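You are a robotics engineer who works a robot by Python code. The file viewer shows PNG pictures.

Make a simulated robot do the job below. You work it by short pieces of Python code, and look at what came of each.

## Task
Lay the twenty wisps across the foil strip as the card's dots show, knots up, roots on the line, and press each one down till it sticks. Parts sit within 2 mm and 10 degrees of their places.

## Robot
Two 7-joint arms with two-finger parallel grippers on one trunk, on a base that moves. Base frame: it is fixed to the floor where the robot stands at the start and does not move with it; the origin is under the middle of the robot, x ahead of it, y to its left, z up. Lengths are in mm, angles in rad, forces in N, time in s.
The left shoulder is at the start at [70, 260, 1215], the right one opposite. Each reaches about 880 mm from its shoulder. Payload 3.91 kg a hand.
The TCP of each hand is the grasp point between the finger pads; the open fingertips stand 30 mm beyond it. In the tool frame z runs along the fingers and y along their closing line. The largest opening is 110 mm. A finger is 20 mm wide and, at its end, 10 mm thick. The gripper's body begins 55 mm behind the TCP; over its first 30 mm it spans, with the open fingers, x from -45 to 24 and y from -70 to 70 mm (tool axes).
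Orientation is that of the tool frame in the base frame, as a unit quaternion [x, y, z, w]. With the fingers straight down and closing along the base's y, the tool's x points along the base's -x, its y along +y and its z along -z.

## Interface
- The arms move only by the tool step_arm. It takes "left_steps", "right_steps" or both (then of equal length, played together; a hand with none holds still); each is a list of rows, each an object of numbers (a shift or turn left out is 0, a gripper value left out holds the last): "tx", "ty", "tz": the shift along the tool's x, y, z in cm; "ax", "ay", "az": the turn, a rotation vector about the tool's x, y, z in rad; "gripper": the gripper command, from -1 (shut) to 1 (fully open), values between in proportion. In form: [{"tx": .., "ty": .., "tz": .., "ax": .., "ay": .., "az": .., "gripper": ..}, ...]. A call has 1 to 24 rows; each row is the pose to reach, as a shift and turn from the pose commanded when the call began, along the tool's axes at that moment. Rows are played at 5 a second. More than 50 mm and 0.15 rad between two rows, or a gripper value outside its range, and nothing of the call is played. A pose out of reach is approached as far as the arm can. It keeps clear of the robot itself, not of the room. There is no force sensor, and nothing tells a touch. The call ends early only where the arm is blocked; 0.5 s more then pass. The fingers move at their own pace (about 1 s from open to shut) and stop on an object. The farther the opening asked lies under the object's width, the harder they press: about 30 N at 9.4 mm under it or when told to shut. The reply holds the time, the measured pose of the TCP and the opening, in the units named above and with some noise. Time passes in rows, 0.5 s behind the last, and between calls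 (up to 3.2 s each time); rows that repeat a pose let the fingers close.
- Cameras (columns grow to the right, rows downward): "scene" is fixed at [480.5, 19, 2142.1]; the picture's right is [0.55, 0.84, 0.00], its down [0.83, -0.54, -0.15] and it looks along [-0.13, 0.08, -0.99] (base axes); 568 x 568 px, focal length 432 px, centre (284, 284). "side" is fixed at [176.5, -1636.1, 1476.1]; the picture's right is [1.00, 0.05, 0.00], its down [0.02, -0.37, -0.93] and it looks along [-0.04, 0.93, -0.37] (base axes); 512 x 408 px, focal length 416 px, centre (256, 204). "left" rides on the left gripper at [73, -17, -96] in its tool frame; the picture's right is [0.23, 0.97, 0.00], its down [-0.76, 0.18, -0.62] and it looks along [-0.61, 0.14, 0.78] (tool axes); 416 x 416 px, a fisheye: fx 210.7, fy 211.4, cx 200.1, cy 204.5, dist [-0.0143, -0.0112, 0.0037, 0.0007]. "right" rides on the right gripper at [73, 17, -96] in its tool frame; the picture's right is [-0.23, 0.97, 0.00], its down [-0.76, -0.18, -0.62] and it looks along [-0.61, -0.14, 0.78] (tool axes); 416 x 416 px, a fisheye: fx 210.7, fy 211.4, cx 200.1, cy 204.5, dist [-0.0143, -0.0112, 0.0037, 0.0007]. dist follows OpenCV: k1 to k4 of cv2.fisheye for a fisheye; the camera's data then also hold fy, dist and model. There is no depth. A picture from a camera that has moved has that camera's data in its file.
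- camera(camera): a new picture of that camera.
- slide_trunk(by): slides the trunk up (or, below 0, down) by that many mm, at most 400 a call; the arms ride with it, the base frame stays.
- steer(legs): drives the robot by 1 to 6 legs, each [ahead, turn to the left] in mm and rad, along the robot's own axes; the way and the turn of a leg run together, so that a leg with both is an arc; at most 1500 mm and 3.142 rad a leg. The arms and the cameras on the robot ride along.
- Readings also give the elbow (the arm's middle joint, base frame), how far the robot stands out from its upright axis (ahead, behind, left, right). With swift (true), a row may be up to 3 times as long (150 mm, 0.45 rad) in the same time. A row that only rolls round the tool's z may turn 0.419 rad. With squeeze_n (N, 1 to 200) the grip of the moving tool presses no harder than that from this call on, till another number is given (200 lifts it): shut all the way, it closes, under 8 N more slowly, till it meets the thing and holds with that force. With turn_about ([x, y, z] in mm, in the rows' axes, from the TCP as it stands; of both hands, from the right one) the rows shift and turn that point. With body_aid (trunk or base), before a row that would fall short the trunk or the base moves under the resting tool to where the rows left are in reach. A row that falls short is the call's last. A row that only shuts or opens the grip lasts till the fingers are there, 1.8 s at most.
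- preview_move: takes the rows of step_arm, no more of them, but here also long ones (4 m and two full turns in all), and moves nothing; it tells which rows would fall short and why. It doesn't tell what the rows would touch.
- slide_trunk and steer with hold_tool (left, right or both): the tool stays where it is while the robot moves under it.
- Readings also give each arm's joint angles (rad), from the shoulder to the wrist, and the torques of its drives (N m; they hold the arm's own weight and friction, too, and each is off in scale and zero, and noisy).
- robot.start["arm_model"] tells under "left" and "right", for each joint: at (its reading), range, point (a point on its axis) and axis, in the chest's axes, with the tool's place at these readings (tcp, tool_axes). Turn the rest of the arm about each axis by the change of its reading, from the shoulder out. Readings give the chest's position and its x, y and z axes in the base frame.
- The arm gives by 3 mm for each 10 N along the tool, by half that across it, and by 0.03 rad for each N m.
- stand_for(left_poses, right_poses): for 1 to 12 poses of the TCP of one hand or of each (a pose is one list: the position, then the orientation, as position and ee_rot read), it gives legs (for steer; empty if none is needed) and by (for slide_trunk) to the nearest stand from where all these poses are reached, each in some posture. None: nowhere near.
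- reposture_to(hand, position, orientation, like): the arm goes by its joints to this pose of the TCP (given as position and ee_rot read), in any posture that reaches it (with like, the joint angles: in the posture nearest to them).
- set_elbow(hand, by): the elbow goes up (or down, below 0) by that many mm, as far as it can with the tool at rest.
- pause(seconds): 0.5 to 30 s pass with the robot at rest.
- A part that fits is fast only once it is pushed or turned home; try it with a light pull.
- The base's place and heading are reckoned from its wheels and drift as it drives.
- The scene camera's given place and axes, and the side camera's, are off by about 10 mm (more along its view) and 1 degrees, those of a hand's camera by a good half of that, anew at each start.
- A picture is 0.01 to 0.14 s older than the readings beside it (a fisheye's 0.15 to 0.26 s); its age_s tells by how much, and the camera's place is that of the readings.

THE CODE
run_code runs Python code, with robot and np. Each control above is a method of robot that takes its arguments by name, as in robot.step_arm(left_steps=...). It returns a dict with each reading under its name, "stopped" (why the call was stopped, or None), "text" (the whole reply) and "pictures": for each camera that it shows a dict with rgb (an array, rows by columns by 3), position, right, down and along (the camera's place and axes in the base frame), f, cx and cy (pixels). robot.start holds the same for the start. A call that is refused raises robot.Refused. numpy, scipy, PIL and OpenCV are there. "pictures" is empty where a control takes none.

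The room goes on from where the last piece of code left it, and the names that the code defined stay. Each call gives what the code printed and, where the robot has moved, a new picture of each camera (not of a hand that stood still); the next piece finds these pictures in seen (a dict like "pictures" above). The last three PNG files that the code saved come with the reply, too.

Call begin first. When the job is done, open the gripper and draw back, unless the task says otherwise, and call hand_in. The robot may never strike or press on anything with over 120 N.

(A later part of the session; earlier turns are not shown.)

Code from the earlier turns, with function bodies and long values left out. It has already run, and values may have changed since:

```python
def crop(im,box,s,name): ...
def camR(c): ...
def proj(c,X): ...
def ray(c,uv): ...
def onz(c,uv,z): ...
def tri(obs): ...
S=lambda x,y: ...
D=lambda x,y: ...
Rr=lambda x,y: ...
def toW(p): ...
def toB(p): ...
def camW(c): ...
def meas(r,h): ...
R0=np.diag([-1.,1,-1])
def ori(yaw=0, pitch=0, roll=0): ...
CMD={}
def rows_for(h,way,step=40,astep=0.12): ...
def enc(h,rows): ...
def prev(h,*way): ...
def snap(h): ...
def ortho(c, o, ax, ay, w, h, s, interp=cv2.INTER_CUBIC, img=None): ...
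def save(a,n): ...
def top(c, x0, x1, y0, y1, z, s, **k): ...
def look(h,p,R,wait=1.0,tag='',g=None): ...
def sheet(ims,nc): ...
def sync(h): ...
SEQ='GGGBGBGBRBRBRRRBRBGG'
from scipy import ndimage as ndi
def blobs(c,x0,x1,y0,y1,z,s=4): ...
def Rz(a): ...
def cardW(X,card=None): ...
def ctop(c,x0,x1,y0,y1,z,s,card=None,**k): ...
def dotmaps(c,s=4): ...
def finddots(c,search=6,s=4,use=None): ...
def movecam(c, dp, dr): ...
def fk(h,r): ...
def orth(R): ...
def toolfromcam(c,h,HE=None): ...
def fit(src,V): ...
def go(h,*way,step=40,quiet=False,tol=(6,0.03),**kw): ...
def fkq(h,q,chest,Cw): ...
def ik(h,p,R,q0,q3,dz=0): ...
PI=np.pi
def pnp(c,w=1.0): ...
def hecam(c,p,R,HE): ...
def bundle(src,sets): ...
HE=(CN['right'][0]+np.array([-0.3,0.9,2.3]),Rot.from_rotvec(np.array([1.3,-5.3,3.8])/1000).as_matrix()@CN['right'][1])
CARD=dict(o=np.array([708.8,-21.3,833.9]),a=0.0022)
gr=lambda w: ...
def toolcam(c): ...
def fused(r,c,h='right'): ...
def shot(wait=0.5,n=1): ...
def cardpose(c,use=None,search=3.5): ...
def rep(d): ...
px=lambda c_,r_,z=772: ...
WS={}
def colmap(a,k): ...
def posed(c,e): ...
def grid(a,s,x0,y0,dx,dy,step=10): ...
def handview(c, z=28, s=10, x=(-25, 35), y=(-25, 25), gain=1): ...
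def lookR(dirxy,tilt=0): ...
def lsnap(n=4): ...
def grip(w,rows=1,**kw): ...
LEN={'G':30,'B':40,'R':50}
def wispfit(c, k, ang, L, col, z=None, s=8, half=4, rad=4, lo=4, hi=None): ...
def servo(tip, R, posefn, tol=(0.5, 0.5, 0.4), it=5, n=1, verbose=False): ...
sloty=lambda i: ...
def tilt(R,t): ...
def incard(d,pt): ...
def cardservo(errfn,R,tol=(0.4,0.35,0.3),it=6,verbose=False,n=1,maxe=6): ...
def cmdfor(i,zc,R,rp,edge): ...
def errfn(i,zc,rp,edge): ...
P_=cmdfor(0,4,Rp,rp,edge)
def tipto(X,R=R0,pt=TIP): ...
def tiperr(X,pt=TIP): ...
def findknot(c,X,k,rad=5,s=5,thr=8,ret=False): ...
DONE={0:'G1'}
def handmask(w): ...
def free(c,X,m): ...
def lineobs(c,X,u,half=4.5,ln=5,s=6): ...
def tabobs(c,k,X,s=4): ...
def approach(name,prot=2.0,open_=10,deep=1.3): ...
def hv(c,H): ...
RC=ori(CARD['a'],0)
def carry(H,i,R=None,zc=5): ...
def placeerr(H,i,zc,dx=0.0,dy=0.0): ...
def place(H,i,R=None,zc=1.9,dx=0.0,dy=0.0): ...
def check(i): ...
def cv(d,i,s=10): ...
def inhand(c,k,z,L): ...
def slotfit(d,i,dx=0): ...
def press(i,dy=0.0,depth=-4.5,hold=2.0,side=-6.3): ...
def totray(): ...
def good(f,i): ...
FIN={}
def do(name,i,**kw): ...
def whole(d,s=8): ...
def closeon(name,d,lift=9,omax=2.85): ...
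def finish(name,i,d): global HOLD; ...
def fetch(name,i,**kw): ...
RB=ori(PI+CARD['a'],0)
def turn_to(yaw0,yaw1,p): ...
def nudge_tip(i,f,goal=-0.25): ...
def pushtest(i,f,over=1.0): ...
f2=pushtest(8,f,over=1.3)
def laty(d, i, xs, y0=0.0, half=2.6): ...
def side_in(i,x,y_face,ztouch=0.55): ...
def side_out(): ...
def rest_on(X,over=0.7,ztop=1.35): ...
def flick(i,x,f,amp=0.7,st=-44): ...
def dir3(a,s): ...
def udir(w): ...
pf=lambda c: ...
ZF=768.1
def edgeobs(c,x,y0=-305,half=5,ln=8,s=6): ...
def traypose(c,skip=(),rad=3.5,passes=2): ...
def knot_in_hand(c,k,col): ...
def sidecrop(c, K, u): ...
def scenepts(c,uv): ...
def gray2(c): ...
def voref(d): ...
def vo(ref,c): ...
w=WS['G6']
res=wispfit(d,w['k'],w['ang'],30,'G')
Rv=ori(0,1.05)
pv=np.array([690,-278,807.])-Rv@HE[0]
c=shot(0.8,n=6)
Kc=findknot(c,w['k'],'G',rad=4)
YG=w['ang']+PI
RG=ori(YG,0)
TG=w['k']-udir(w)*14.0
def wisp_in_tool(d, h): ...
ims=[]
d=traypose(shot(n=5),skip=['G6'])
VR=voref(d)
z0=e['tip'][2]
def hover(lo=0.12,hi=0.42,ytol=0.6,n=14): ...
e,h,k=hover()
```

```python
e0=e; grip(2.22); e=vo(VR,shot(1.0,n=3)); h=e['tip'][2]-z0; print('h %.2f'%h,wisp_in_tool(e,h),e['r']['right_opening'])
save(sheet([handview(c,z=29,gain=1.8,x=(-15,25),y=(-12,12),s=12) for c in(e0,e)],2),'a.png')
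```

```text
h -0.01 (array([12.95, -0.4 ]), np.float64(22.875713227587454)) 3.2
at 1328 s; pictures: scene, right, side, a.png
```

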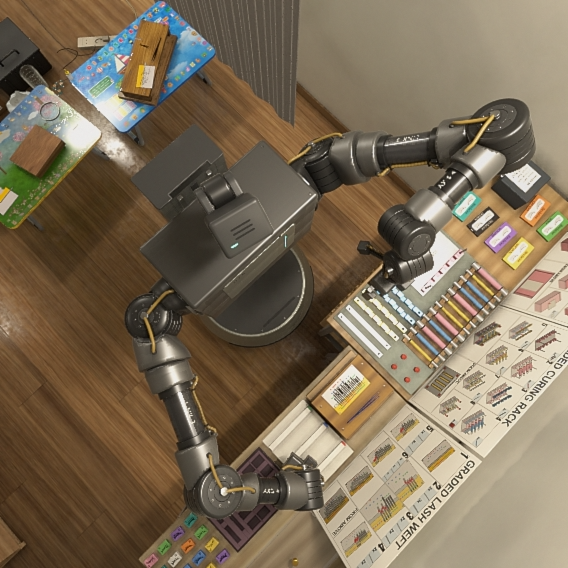

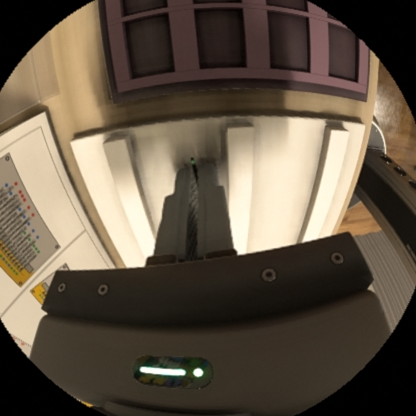

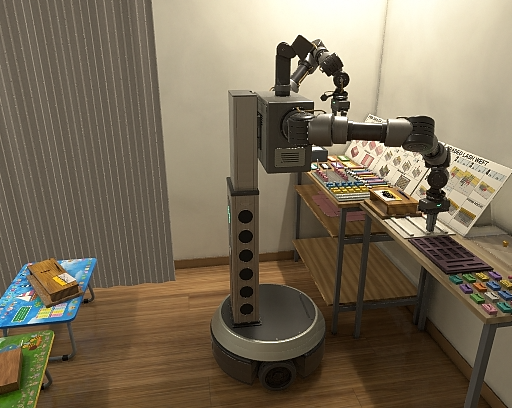

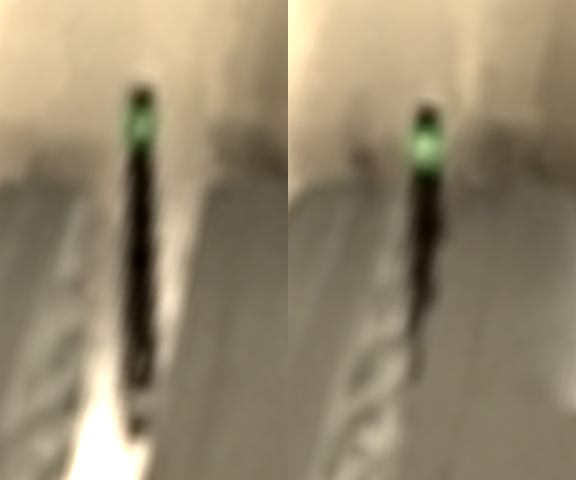

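```python
e1=e
go('right',(CMD['right'][0]+[0,0,1.5],),step=0.4,quiet=True); go('right',(CMD['right'][0]+[0,0,3.5],),step=1,quiet=True)
c=shot(n=3); print(c['pm'][2]-29.6-ZF,wisp_in_tool(c,0),c['r']['right_opening'])
save(sheet([handview(q,z=29,gain=1.8,x=(-15,25),y=(-12,12),s=12) for q in(e1,c)],2),'a.png')
```

```text
3.299999999999841 (array([12.99, -0.24]), np.float64(24.539338226817364)) 3.2
at 1331 s; pictures: scene, right, side, a.png
```

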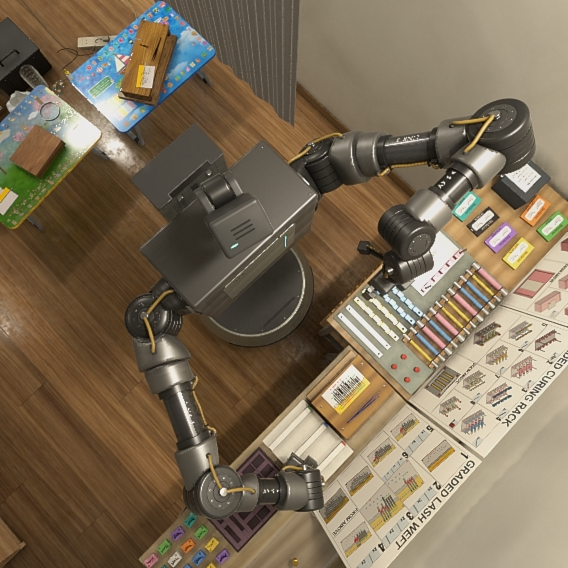

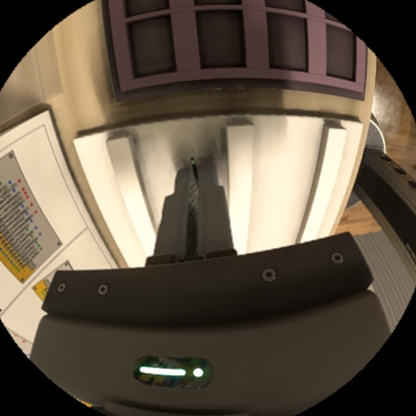

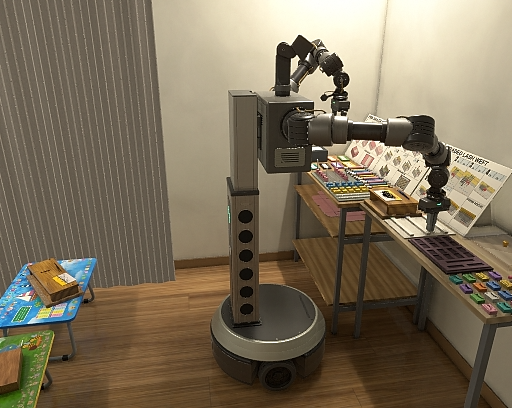

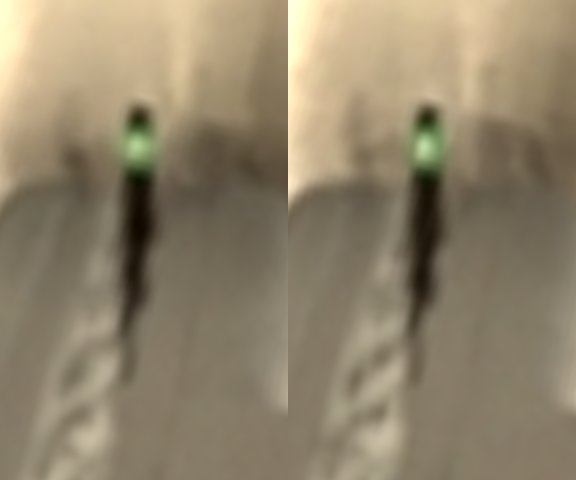

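```python
WS['G6']['on']=False
go('right',(CMD['right'][0]+[0,0,20],),step=4,quiet=True); c=shot(n=2); print(wisp_in_tool(c,0),c['r']['right_opening'])
go('right',([745,-262,850],),step=8,quiet=True)
rows=[([745-45*j/20,-262+50*j/20,850+38*j/20],ori(YG+(PI+CARD['a']-YG)*j/20,0)) for j in range(1,21)]
go('right',*rows,quiet=True); c=shot(n=2); k,a=wisp_in_tool(c,0); print(k,a,c['r']['right_opening'])
if abs(k[0]-13)>1.5 or a<8: raise RuntimeError('hold changed')
KT=np.array([13.0,-0.25,28.6]); P_=cardW([-8,sloty(19),0])-RB@KT; P_[2]=CARD['o'][2]+29.6+5
go('right',([P_[0],P_[1],888],RB),step=12,quiet=True); go('right',(P_,),step=4,quiet=True)
d=cardpose(shot(n=3)); print(d['tip'],d['n'],d['rms'],wisp_in_tool(d,0))
save(handview(d,z=28.8,gain=1.5,x=(-15,30),y=(-15,15),s=14),'a.png')
```

```text
(array([13.03, -0.24]), np.float64(22.39409688498209)) 3.2
[13.64 -0.21] 7.706434668404201 3.2
Traceback (most recent call last):
  File "code92", line 7, in <module>
    if abs(k[0]-13)>1.5 or a<8: raise RuntimeError('hold changed')
                                ^^^^^^^^^^^^^^^^^^^^^^^^^^^^^^^^^^
RuntimeError: hold changed
at 1339 s; pictures: scene, right, side
```

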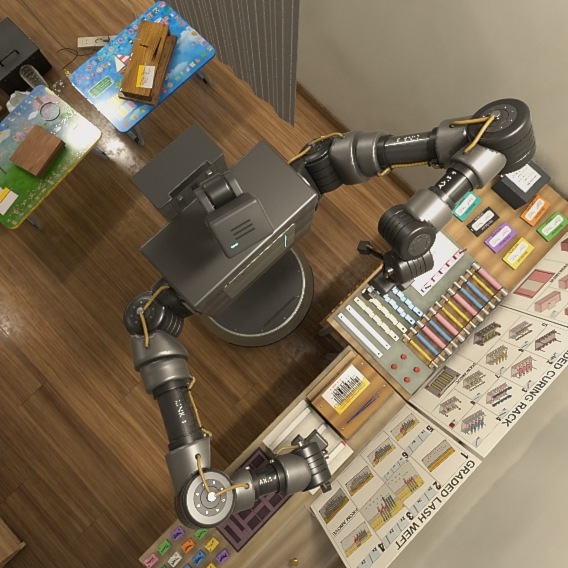

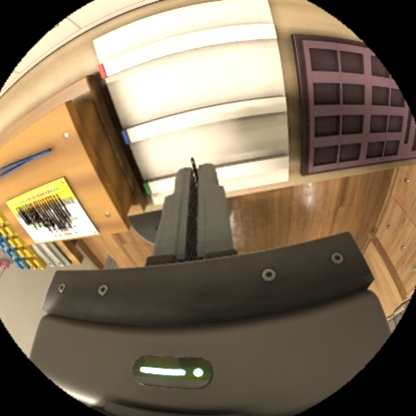

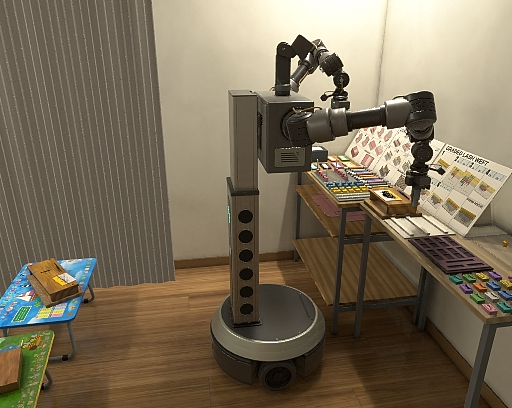

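```python
c2=shot(n=5); print(wisp_in_tool(c2,0))
save(sheet([handview(q,z=29,gain=g,x=(-5,25),y=(-10,10),s=14) for q,g in((e1,1.8),(c2,1.3))],2),'a.png')
```

```text
(array([13.45, -0.22]), np.float64(7.533056126684835))
at 1339 s; pictures: scene, side, a.png
```

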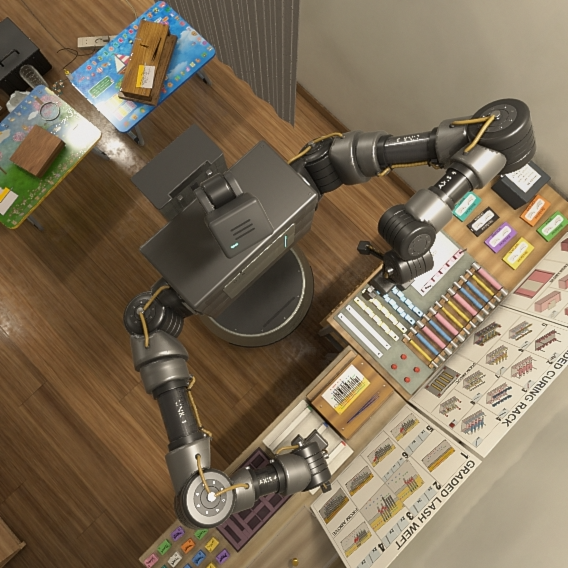

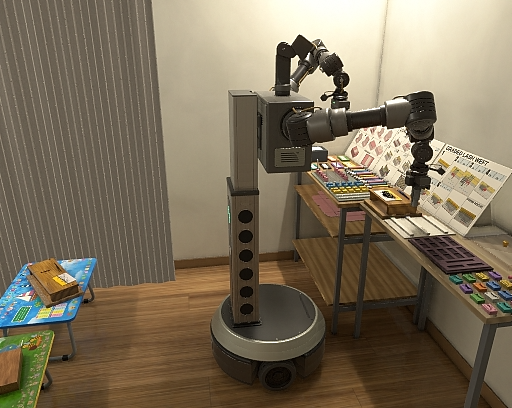

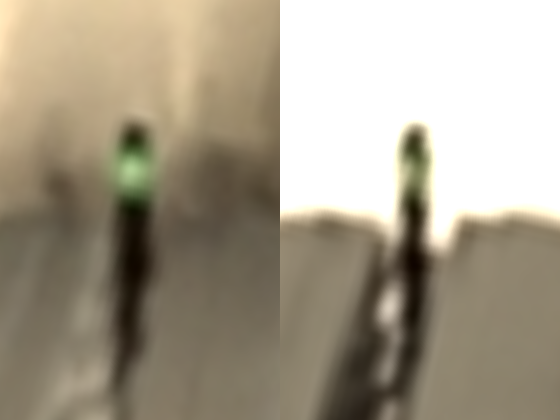

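```python
KT=np.array([13.15,-0.25,28.6]); P_=cardW([-8,sloty(19),0])-RB@KT; P_[2]=CARD['o'][2]+29.6+5
go('right',([P_[0],P_[1],888],RB),step=12,quiet=True); go('right',(P_,),step=4,quiet=True)
d=cardpose(shot(n=3)); k,a=wisp_in_tool(d,0); print(d['tip'],d['n'],d['rms'],k,a); ims=[handview(d,z=28.8,gain=1.5,x=(-15,30),y=(-15,15),s=12)]
HL=dict(k=KT,L=30); ef=placeerr(HL,19,1.8,0.1,0.0)
go('right',(CMD['right'][0]+ef(d)+[0,0,0.3],),step=1.5,quiet=True)
d=cardservo(ef,RB,tol=(0.4,0.35,0.45),it=10); print(d['e']); ims.append(handview(d,z=28.8,gain=1.5,x=(-15,30),y=(-15,15),s=12))
save(sheet(ims,2),'a.png')
```

```text
[-21.31 -47.45   5.2 ] 32 0.0990431862691614 [23.57 -3.93] 61.34526462962938
[0.13 0.12 0.15]
at 1351 s; pictures: scene, right, side, a.png
```

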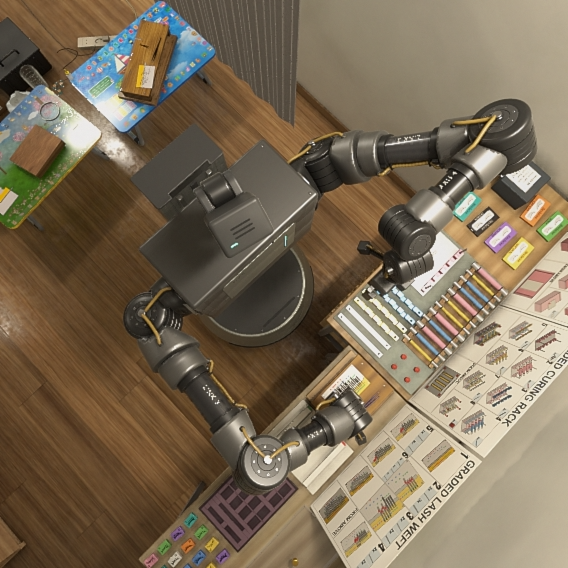

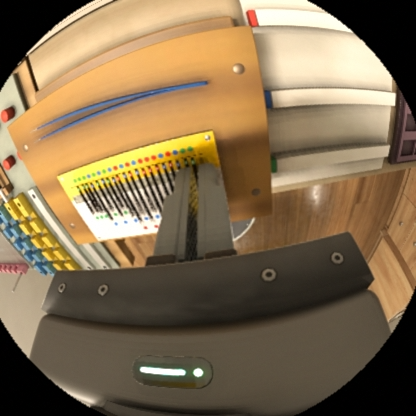

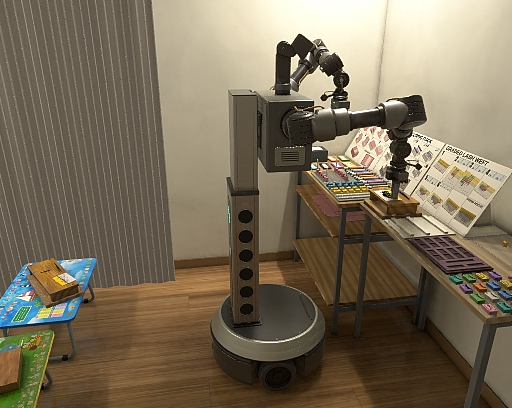

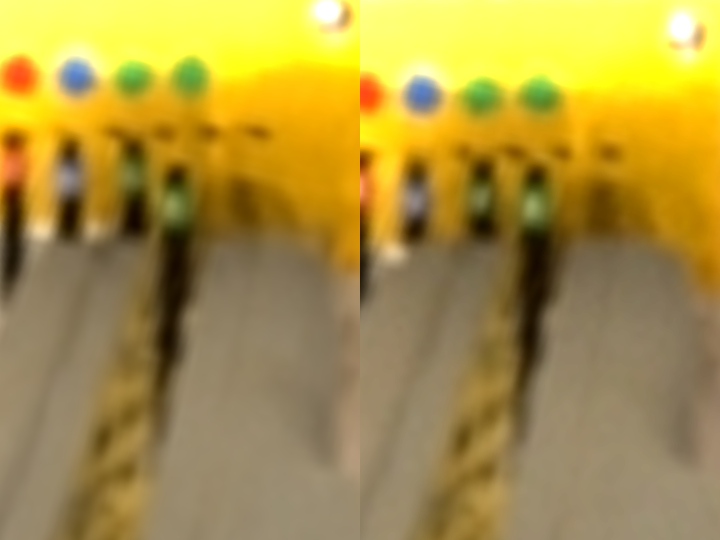

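```python
grip(8); d1=cardpose(shot(0.6,n=2)); print(d1['r']['right_opening'],ef(d1))
if d1['r']['right_opening']<5: raise RuntimeError('not open')
go('right',(CMD['right'][0]+[0,0,8],),step=2.5,quiet=True)
p=tipto([0,-45,22],RC); go('right',(p,),step=10,quiet=True); turn_to(PI,0,p)
f,d=check(19); print(f,good(f,19)); save(whole(d),'a.png')
```

```text
8.7 [0.09 0.04 0.15]
[ 0.78 -0.34 -0.26] True
at 1363 s; pictures: scene, right, side, a.png
```

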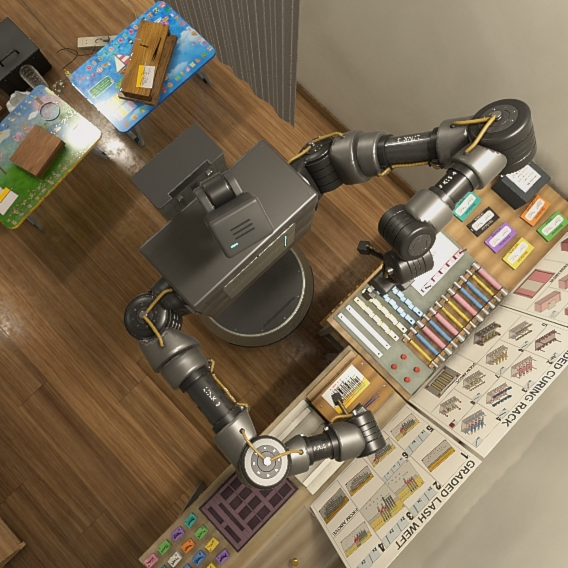

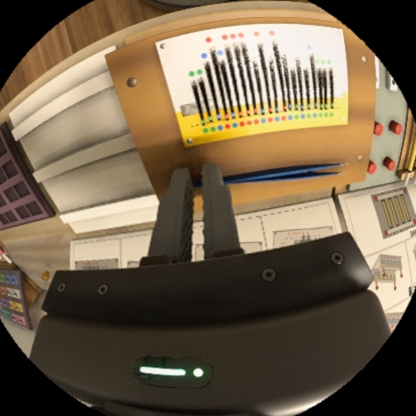

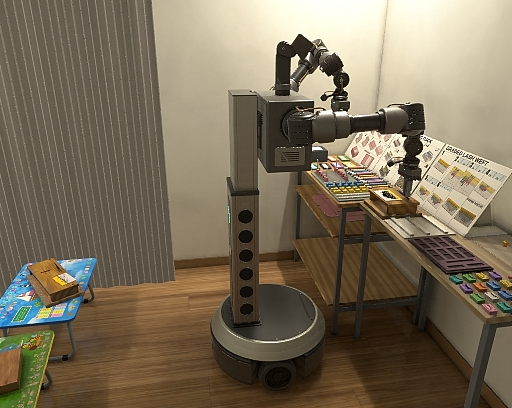

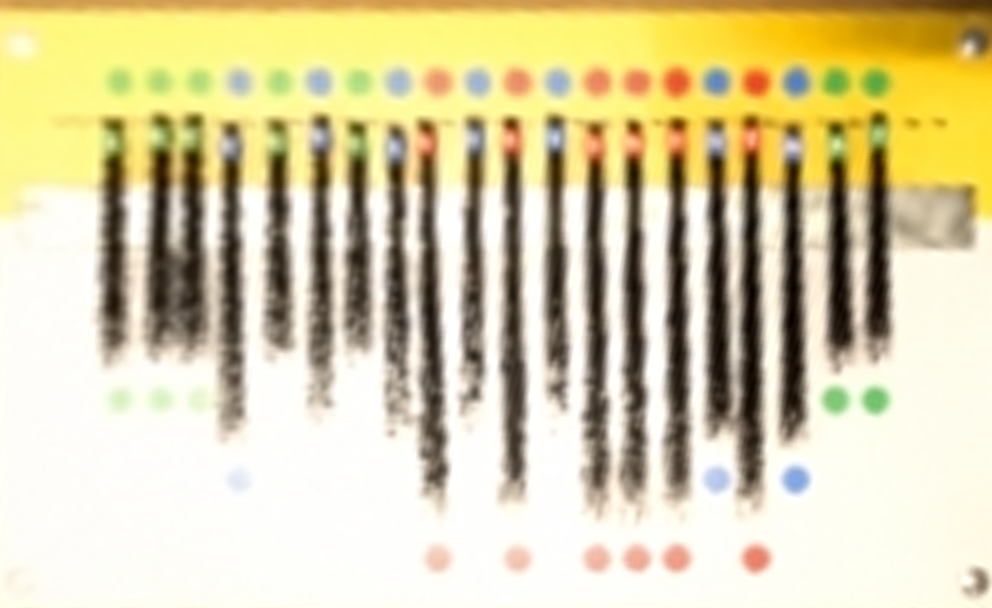

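```python
Rv=ori(PI/2,0.95); pv=cardW([-10,-100,42])-Rv@HE[0]; print(pv,pv+Rv@[10,0,30])
go('right',([715,-50,930],RC),quiet=True); go('right',([715,-40,930],ori(PI/2,0)),(pv+[0,0,40],Rv),quiet=True); go('right',(pv,),step=8,quiet=True)
c=shot(0.8,n=6); print(c['position'])
a=ortho(c,cardW([2,-47.8,12]),[-1,0,0],[0,0,-1],30,16,34)
save(a*1.15,'a.png')
go('right',(pv+[0,0,50],),step=15,quiet=True); go('right',([715,-40,930],ori(PI/2,0)),([715,-50,920],RC),quiet=True)
```

```text
[716.92  -2.82 880.53] [716.92  15.77 854.95]
[ 699.67 -120.38  876.69]
at 1377 s; pictures: scene, right, side, a.png
```

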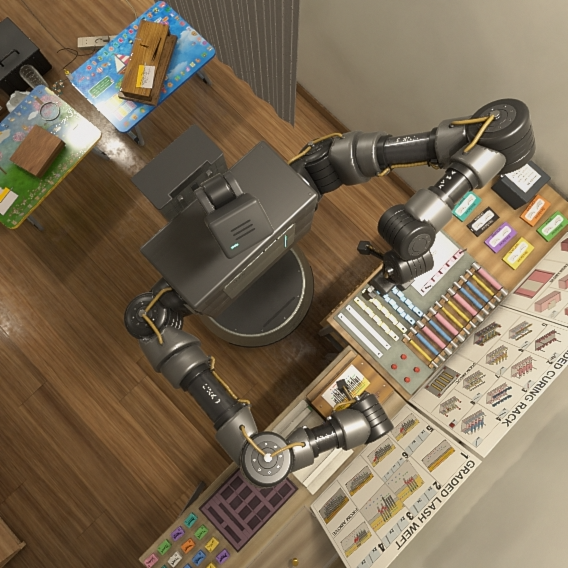

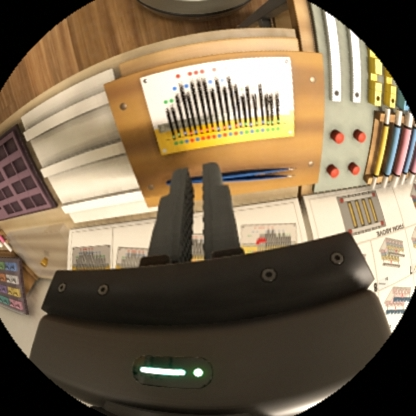

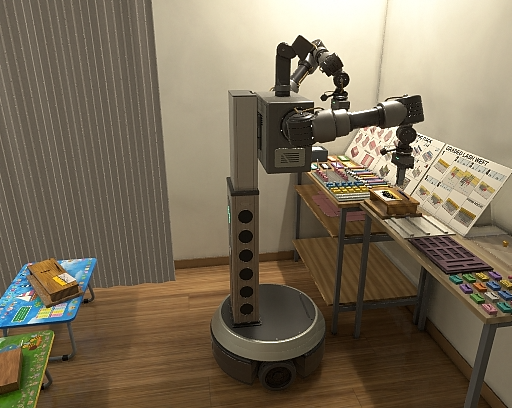

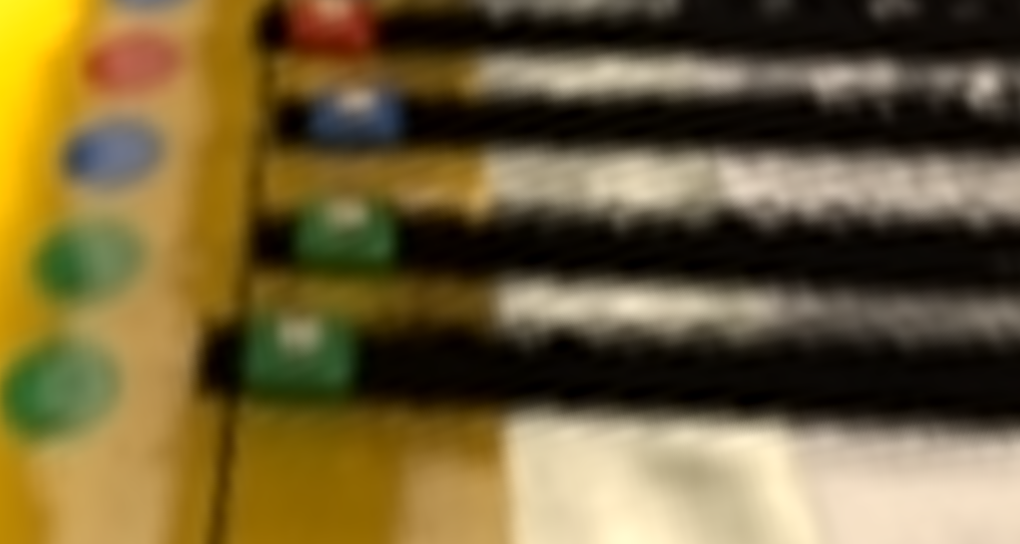

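```python
f,d=check(19); print(f)
f,d=press(19,dy=f[1],side=-6.6); DONE[19]='G6'; FIN[19]=f
f,d=flick(19,-38,f,amp=0.4,st=-31)
```

```text
[ 0.65 -0.37 -0.17]
press 19 first touch [-17.27  -7.27   0.84] pressed z 0.31 torque 21.17 15.18 -> dx,dy,deg [ 0.71 -0.37 -0.31]
asked, face, z, wisp: [[-1.92, -1.92, 0.28, -0.39], [-1.62, -1.75, 0.97, -0.35], [-1.32, -1.7, 0.83, -0.34], [-1.02, -1.72, 0.87, -0.31], [-0.72, -1.72, 0.83, -0.27], [-0.42, -0.95, 0.66, -0.28], [-0.12, -1.59, 0.49, -0.21], [0.18, -0.86, 0.4, -0.42], [0.48, -0.05, 0.16, -0.05], [0.78, -0.06, 0.16, -0.08], [1.08, -0.08, 0.17, -0.13]]
before [ 0.71 -0.37 -0.31] after [ 0.7  -0.36 -0.26]
at 1413 s; pictures: scene, right, side
```

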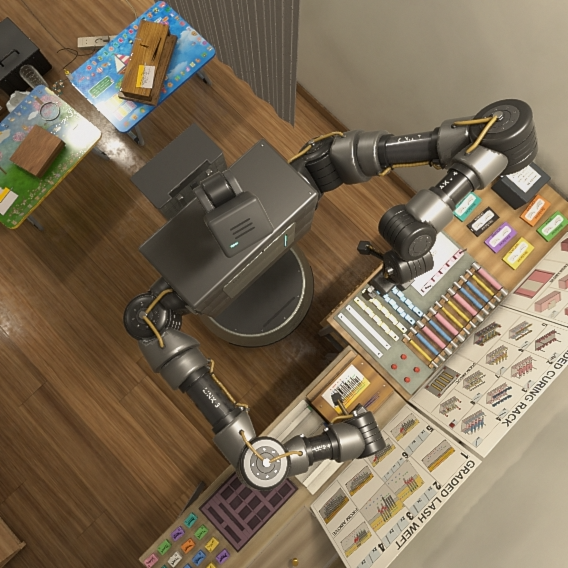

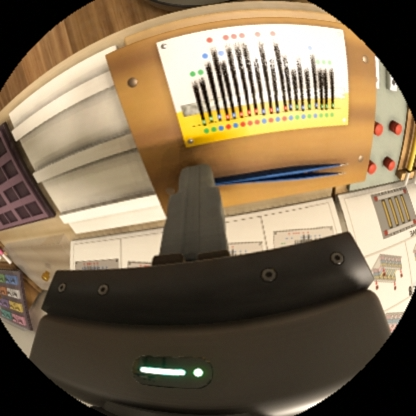

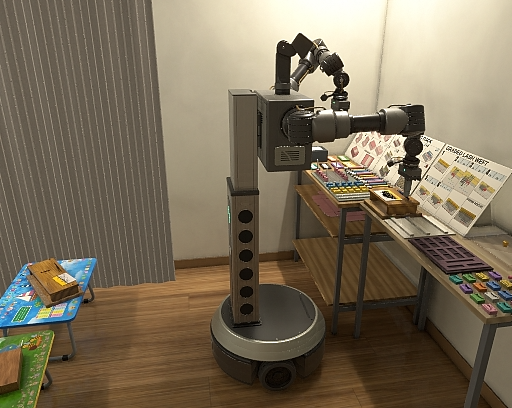

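```python
for g in range(5):
    X=np.array([-17,sloty(4*g+1.5),3.5])
    go('right',(tipto(X+[0,0,8],RC),RC,-1.0),step=15,quiet=True); go('right',(tipto(X,RC),),step=4,quiet=True)
    d=cardservo(tiperr(X),RC,tol=(1.2,0.6,1.2),it=4); base=CMD['right'][0]-[0,0,d['tip'][2]]; t0=d['r']['right_joint torques'][0]
    go('right',(base+[0,0,0.5],),step=1.5,quiet=True)
    go('right',(base+[0,0,-5.3],),step=1.2,quiet=True,tol=(8,0.04)); d=cardpose(shot(2.0))
    print(g,d['tip'],'torque',t0,d['r']['right_joint torques'][0])
    go('right',(base+[0,0,0],),step=1.2,quiet=True); go('right',(base+[0,0,3],),step=0.7,quiet=True); go('right',(base+[0,0,11],),step=4,quiet=True)
res={i:[] for i in range(20)}; FV2=[]
for y in(-45,-15,15,35):
    go('right',(tipto([32,y,16],RC),RC),step=15,quiet=True); d=cardpose(shot(n=4)); FV2.append(d)
    for i in range(20):
        if abs(sloty(i)-(y+18))<32:
            f=slotfit(d,i)
            if f is not None: res[i].append(f)
for i in range(20):
    a=np.median(res[i],0); L=LEN[SEQ[i]]; yr=a[1]+np.radians(a[2])*3; yt=a[1]-np.radians(a[2])*(L-3)
    print(i+1,SEQ[i],len(res[i]),a,'worst end %.2f'%max(np.hypot(a[0],yr),np.hypot(a[0],yt)))
save(whole(FV2[1],9),'a.png')
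```

```text
0 [-16.55  41.64   1.35] torque 21.98 13.84
1 [-17.77  20.59   1.23] torque 22.52 15.61
2 [-17.41   0.32   1.3 ] torque 21.81 14.16
3 [-17.3  -19.88   1.19] torque 21.99 14.48
4 [-17.36 -38.73   1.03] torque 21.14 15.54
1 G 2 [ 0.06  0.26 -0.13] worst end 0.33
2 G 2 [ 0.57 -0.53 -0.1 ] worst end 0.79
3 G 2 [0.49 0.39 0.04] worst end 0.63
4 B 3 [-0.7   0.62 -0.08] worst end 0.97
5 G 3 [-0.13 -0.21  0.55] worst end 0.48
6 B 3 [ 0.38 -0.58 -0.08] worst end 0.70
7 G 2 [-0.54 -0.22  0.22] worst end 0.63
8 B 2 [-0.88 -0.02  0.26] worst end 0.90
9 R 2 [-0.35  1.09  1.04] worst end 1.20
10 B 3 [ 0.18  0.11 -0.56] worst end 0.50
11 R 2 [0.06 0.55 0.52] worst end 0.58
12 B 2 [0.37 0.06 0.37] worst end 0.41
13 R 2 [-0.7  0.1  0.3] worst end 0.71
14 R 2 [-0.36  0.27  0.04] worst end 0.45
15 R 2 [ 0.04 -0.18 -0.  ] worst end 0.19
16 B 2 [-0.11  0.04  1.32] worst end 0.82
17 R 1 [-0.09  1.06  0.49] worst end 1.09
18 B 1 [-0.76  0.38  0.03] worst end 0.85
19 G 1 [-0.58 -0.19  0.98] worst end 0.87
20 G 1 [ 0.71 -0.34 -0.31] worst end 0.79
at 1479 s; pictures: scene, right, side, a.png
```

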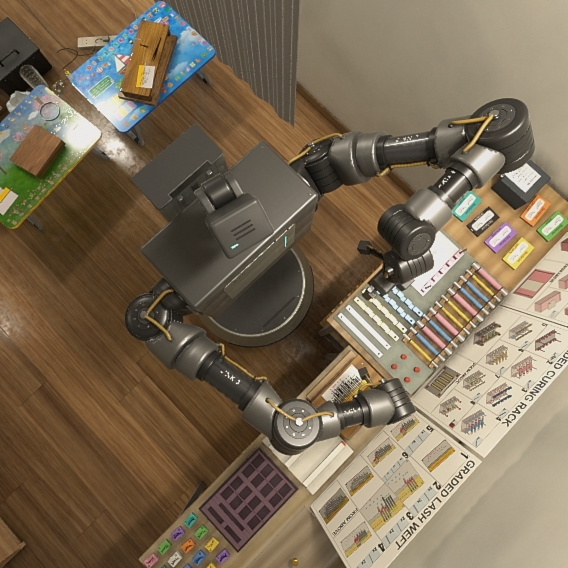

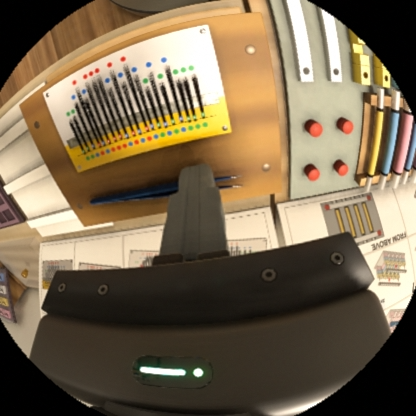

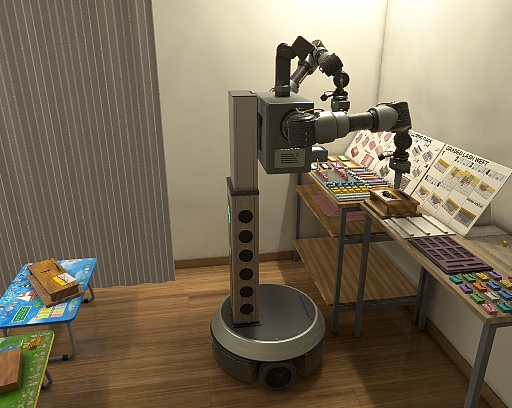

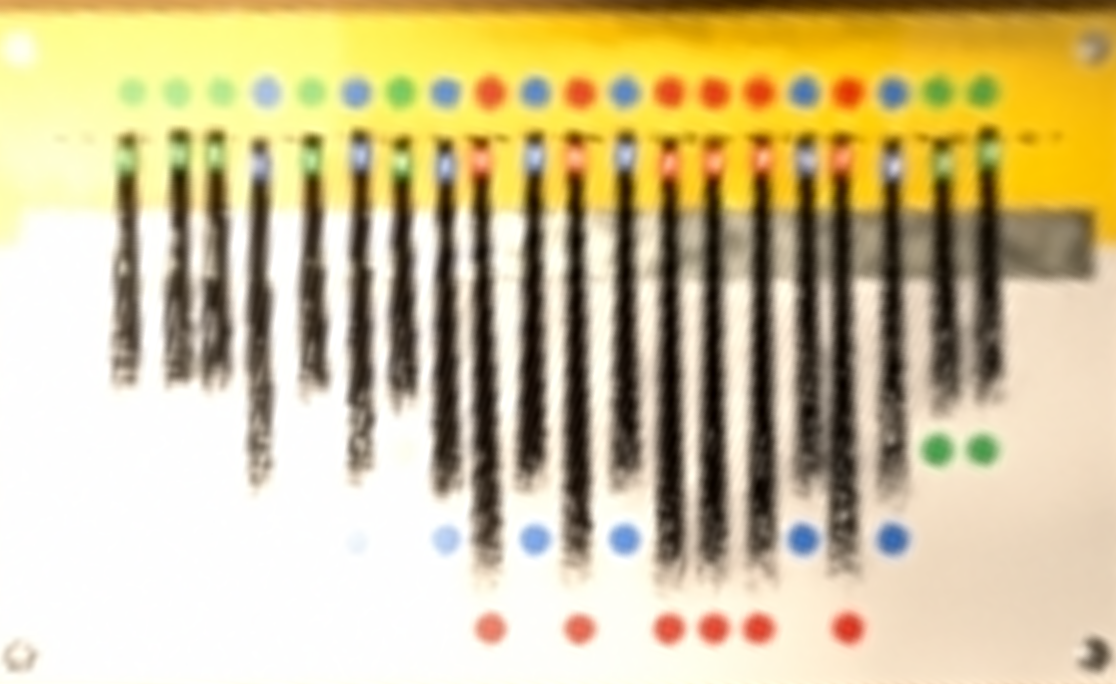

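```python
f,d=check(16); print(f,[slotfit(d,i) for i in(15,17)],laty(d,16,[-50,-52],0.5,2.6))
i=16; ytip=laty(d,16,[-50],0.5,2.6)[0]; edge=ytip-1.6; b4=laty(d,16,[-49,-51],0.5,2.8)
d=side_in(i,-58.3,edge-1.5); y0=CMD['right'][0][1]-d['tip'][1]; w0=None
for it in range(12):
    face=d['tip'][1]+10-sloty(i)-edge; ask=CMD['right'][0][1]-y0+10-sloty(i)-edge
    a=ctop(d,-53,-49,sloty(i)+0.5,sloty(i)+5,0.6,10).astype(float).mean((0,2)); th=(a.max()+a.min())/2; le=5-(np.nonzero(a<th)[0][0])/10
    w0=le if w0 is None else w0
    print('asked %.2f face %.2f x %.2f z %.2f  left edge of tip moved %.2f'%(ask,face,d['tip'][0],d['tip'][2],le-w0))
    if le-w0>0.55 or face>0.8 or ask>1.4: break
    go('right',(CMD['right'][0]+[0,0.3,-0.25 if d['tip'][2]>0.7 else (0.2 if d['tip'][2]<0.25 else 0)],),quiet=True); d=cardpose(shot(n=2))
side_out(); f2,d=check(16); print('before',f,b4,'after',f2,laty(d,16,[-49,-51],0.5,2.8),[slotfit(d,i) for i in(15,17)])
```

```text
[-0.21  1.05  0.44] [array([-0.02, -0.11,  0.42]), array([-0.79,  0.37,  0.01])] [0.6  0.65]
Traceback (most recent call last):
  File "code99", line 4, in <module>
    d=side_in(i,-58.3,edge-1.5); y0=CMD['right'][0][1]-d['tip'][1]; w0=None
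  File "code67", line 11, in side_in
    go('right',(tipto([x,y,9],RC),RC,-1.0),step=14,quiet=True); go('right',(tipto([x,y,3],RC),),step=4,quiet=True)
    ~~^^^^^^^^^^^^^^^^^^^^^^^^^^^^^^^^^^^^^^^^^^^^^^^^^^^^^^^^
  File "code14", line 10, in go
    if 'every row is in reach' not in t: raise RuntimeError('preview: '+t)
                                         ^^^^^^^^^^^^^^^^^^^^^^^^^^^^^^^^^
RuntimeError: preview: right hand would fall short: row 7 (row 7: joint 5, 7 at its end (1 is at the shoulder); short by 6.0 mm and 0.0 rad; another posture of the arm reaches the last pose; with body_aid the robot looks for a place from which the rows are in reach)
at 1481 s; pictures: scene, right, side
```

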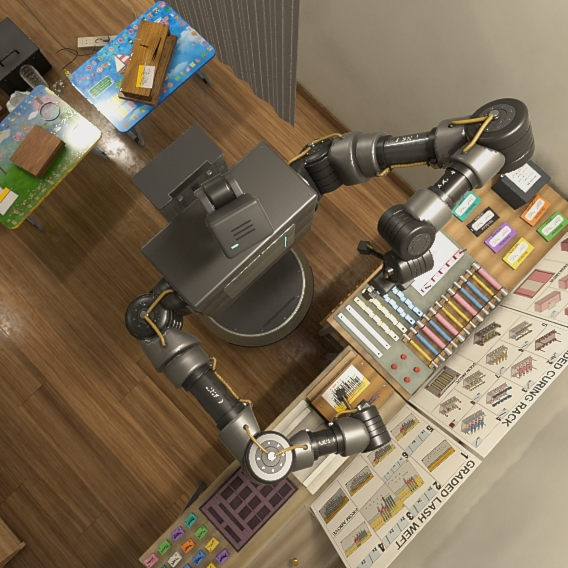

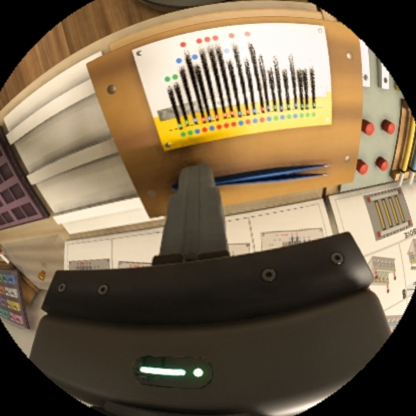

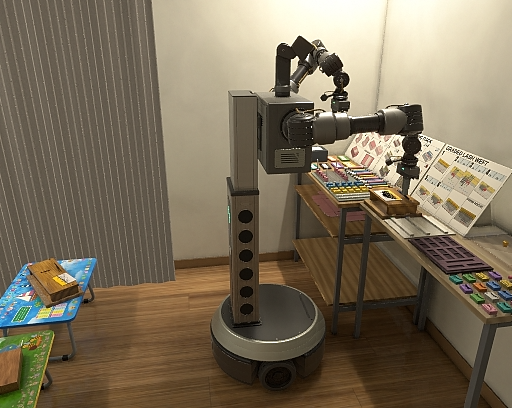

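```python
p=tipto([0,-42,22],RC); go('right',(p,),quiet=True); turn_to(0,PI,p)
y=sloty(i)+edge-1.5-10; x=-58.5
go('right',(tipto([x,y,10],RB),RB),step=14,quiet=True); go('right',(tipto([x,y,3],RB),),step=3,quiet=True)
d=cardservo(tiperr([x,y,2.4]),RB,tol=(0.5,0.5,0.8)); d=cardservo(tiperr([x,y,0.4]),RB,tol=(0.8,0.7,0.3),it=6)
y0=CMD['right'][0][1]-d['tip'][1]; w0=None; ims=[]
for it in range(12):
    face=d['tip'][1]+10-sloty(i)-edge; ask=CMD['right'][0][1]-y0+10-sloty(i)-edge
    ly=laty(d,16,[-36,-41],0.7,2.3).mean(); w0=ly if w0 is None else w0
    print('asked %.2f face %.2f x %.2f z %.2f  wisp moved %.2f'%(ask,face,d['tip'][0],d['tip'][2],ly-w0))
    if it==0: ims.append(ctop(d,-60,0,-45,-18,0.8,12))
    if ly-w0>0.4 or face>0.9 or ask>1.5: break
    go('right',(CMD['right'][0]+[0,0.3,-0.25 if d['tip'][2]>0.55 else (0.2 if d['tip'][2]<0.1 else 0)],),quiet=True); d=cardpose(shot(n=2))
ims.append(ctop(d,-60,0,-45,-18,0.8,12))
go('right',(CMD['right'][0]+[0,-2.2,0.3],),step=1.2,quiet=True); d=cardpose(shot(n=2)); print('released: face %.2f wisp %.2f'%(d['tip'][1]+10-sloty(i)-edge,laty(d,16,[-36,-41],0.7,2.3).mean()-w0)); ims.append(ctop(d,-60,0,-45,-18,0.8,12))
go('right',(CMD['right'][0]+[0,0,12],),step=4,quiet=True); go('right',(p,),step=15,quiet=True); turn_to(PI,0,p)
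f2,d=check(16); print('before',f,b4,'after',f2,laty(d,16,[-49,-51],0.5,2.8),[slotfit(d,j) for j in(15,17)]); save(sheet(ims,3),'a.png')
```

```text
asked -1.01 face -1.01 x -58.85 z 0.33  wisp moved 0.00
asked -0.71 face -1.00 x -58.86 z 0.36  wisp moved 0.02
asked -0.41 face -0.44 x -58.16 z 0.68  wisp moved -0.03
asked -0.11 face 0.40 x -58.60 z 0.38  wisp moved -0.18
asked 0.19 face 0.40 x -58.62 z 0.36  wisp moved -0.24
asked 0.49 face 0.96 x -59.11 z 0.63  wisp moved -0.33
released: face -0.15 wisp -0.68
before [-0.21  1.05  0.44] [0.52 0.63] after [-0.49 -2.24 -4.54] [0.81 0.9 ] [array([-0.12, -0.18,  0.26]), array([-0.78,  0.69,  0.77])]
at 1513 s; pictures: scene, side, a.png
```

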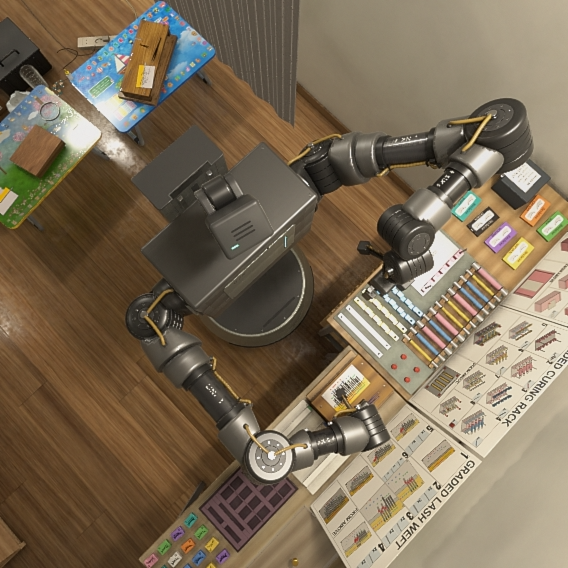

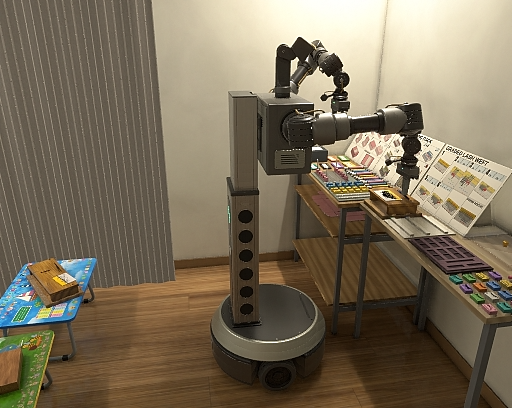

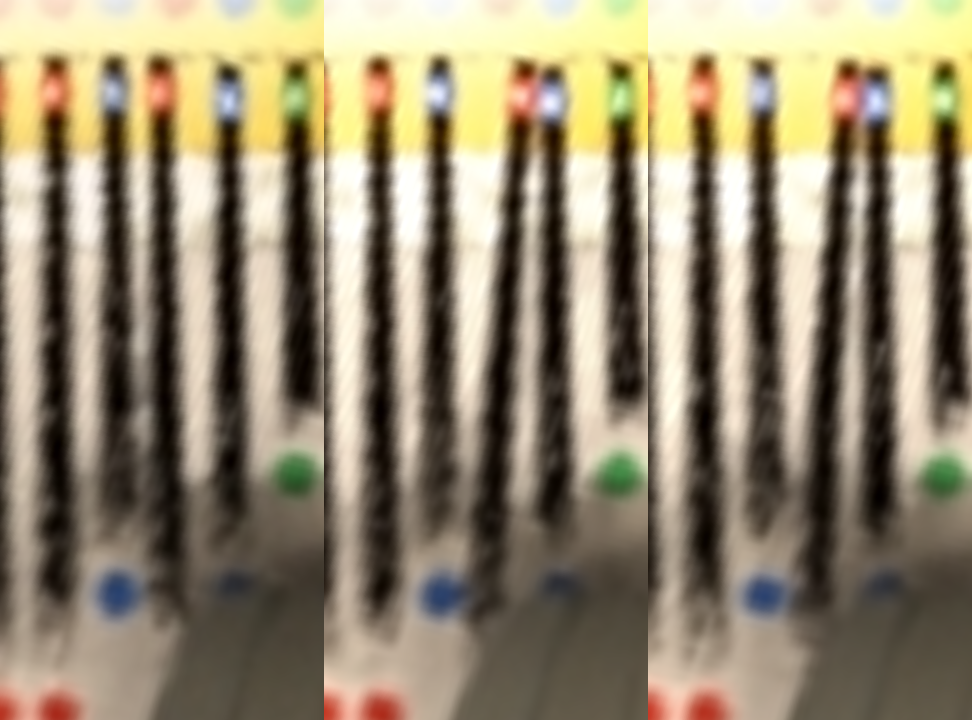

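```python
del DONE[16]
def knots(d,idx,dx=None):
    out=[]
    for j in idx:
        K=findknot(d,cardW([-8,sloty(j),1.1]),SEQ[j],rad=2.6,thr=5); out.append(None if K is None else np.round((Rz(CARD['a']).T@(K-CARD['o']))[:2]-[-7.75,sloty(j)],2).tolist())
    return out
p=tipto([0,-42,22],RC); go('right',(p,),quiet=True); turn_to(0,PI,p)
x=-68.5; y=-37.3
go('right',(tipto([x,y,10],RB),RB),step=14,quiet=True); go('right',(tipto([x,y,3],RB),),step=3,quiet=True)
d=cardservo(tiperr([x,y,2.4]),RB,tol=(0.6,0.6,0.8)); d=cardservo(tiperr([x,y,0.35]),RB,tol=(0.8,0.7,0.3),it=6); ims=[ctop(d,-60,8,-45,-16,0.8,9)]
for it in range(16):
    front=d['tip'][0]+10; adv=max(0,front+56.5); ygoal=y-0.25*min(adv+1,6)
    print('front %.2f y %.2f z %.2f'%(front,d['tip'][1],d['tip'][2]),knots(d,(15,17)),laty(d,15,[-38],-0.2,2.2),laty(d,17,[-38],0.4,2.2))
    if it in(4,8): ims.append(ctop(d,-60,8,-45,-16,0.8,9))
    if front>-48.7: break
    go('right',(CMD['right'][0]+[min(1.0,max(0.4,-48.6-front)),np.clip((ygoal-d['tip'][1])*0.6,-.5,.4),-0.25 if d['tip'][2]>0.5 else (0.15 if d['tip'][2]<0.08 else 0)],),quiet=True); d=cardpose(shot(n=2))
ims.append(ctop(d,-60,8,-45,-16,0.8,9))
go('right',(CMD['right'][0]+[-3,0,0.3],),step=1.5,quiet=True); go('right',(CMD['right'][0]+[0,0,8],),step=3,quiet=True)
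d=cardpose(shot(n=3)); ims.append(ctop(d,-60,8,-45,-16,0.8,9)); print(knots(d,(14,15,17,18))); save(sheet(ims,5),'a.png')
```

```text
front -58.22 y -37.59 z 0.19 [[-0.05, -0.03], [-0.76, 0.47]] [-0.41] [0.29]
front -58.17 y -37.59 z 0.29 [[0.0, -0.03], [-0.74, 0.45]] [-0.45] [0.37]
front -57.29 y -36.92 z 0.27 [[-0.03, -0.09], [-0.72, 0.41]] [-0.58] [0.23]
front -56.42 y -37.48 z 0.28 [[0.11, -0.03], [-0.72, 0.48]] [-0.43] [0.33]
front -54.80 y -37.50 z 1.23 [[0.1, -0.03], [-0.67, 0.49]] [-0.26] [0.27]
front -53.97 y -38.10 z 1.03 [[0.0, -0.06], [-0.74, 0.5]] [-0.51] [0.29]
front -51.91 y -37.81 z 0.20 [[-0.05, -0.0], [-0.71, 0.44]] [-0.37] [0.33]
front -51.69 y -39.30 z 0.48 [[0.07, -0.03], [-0.72, 0.45]] [-0.46] [0.26]
front -50.05 y -37.97 z 0.46 [[0.06, -0.1], [-0.66, 0.4]] [-0.43] [0.28]
front -49.23 y -37.95 z 0.52 [[0.09, -0.08], [-0.62, 0.36]] [-0.41] [0.27]
front -48.26 y -38.53 z 0.59 [[0.03, -0.08], [-0.64, 0.41]] [-0.36] [0.34]
[[0.01, -0.36], [0.12, 0.05], [-0.73, 0.45], [-0.4, -0.08]]
at 1544 s; pictures: scene, right, side, a.png
```

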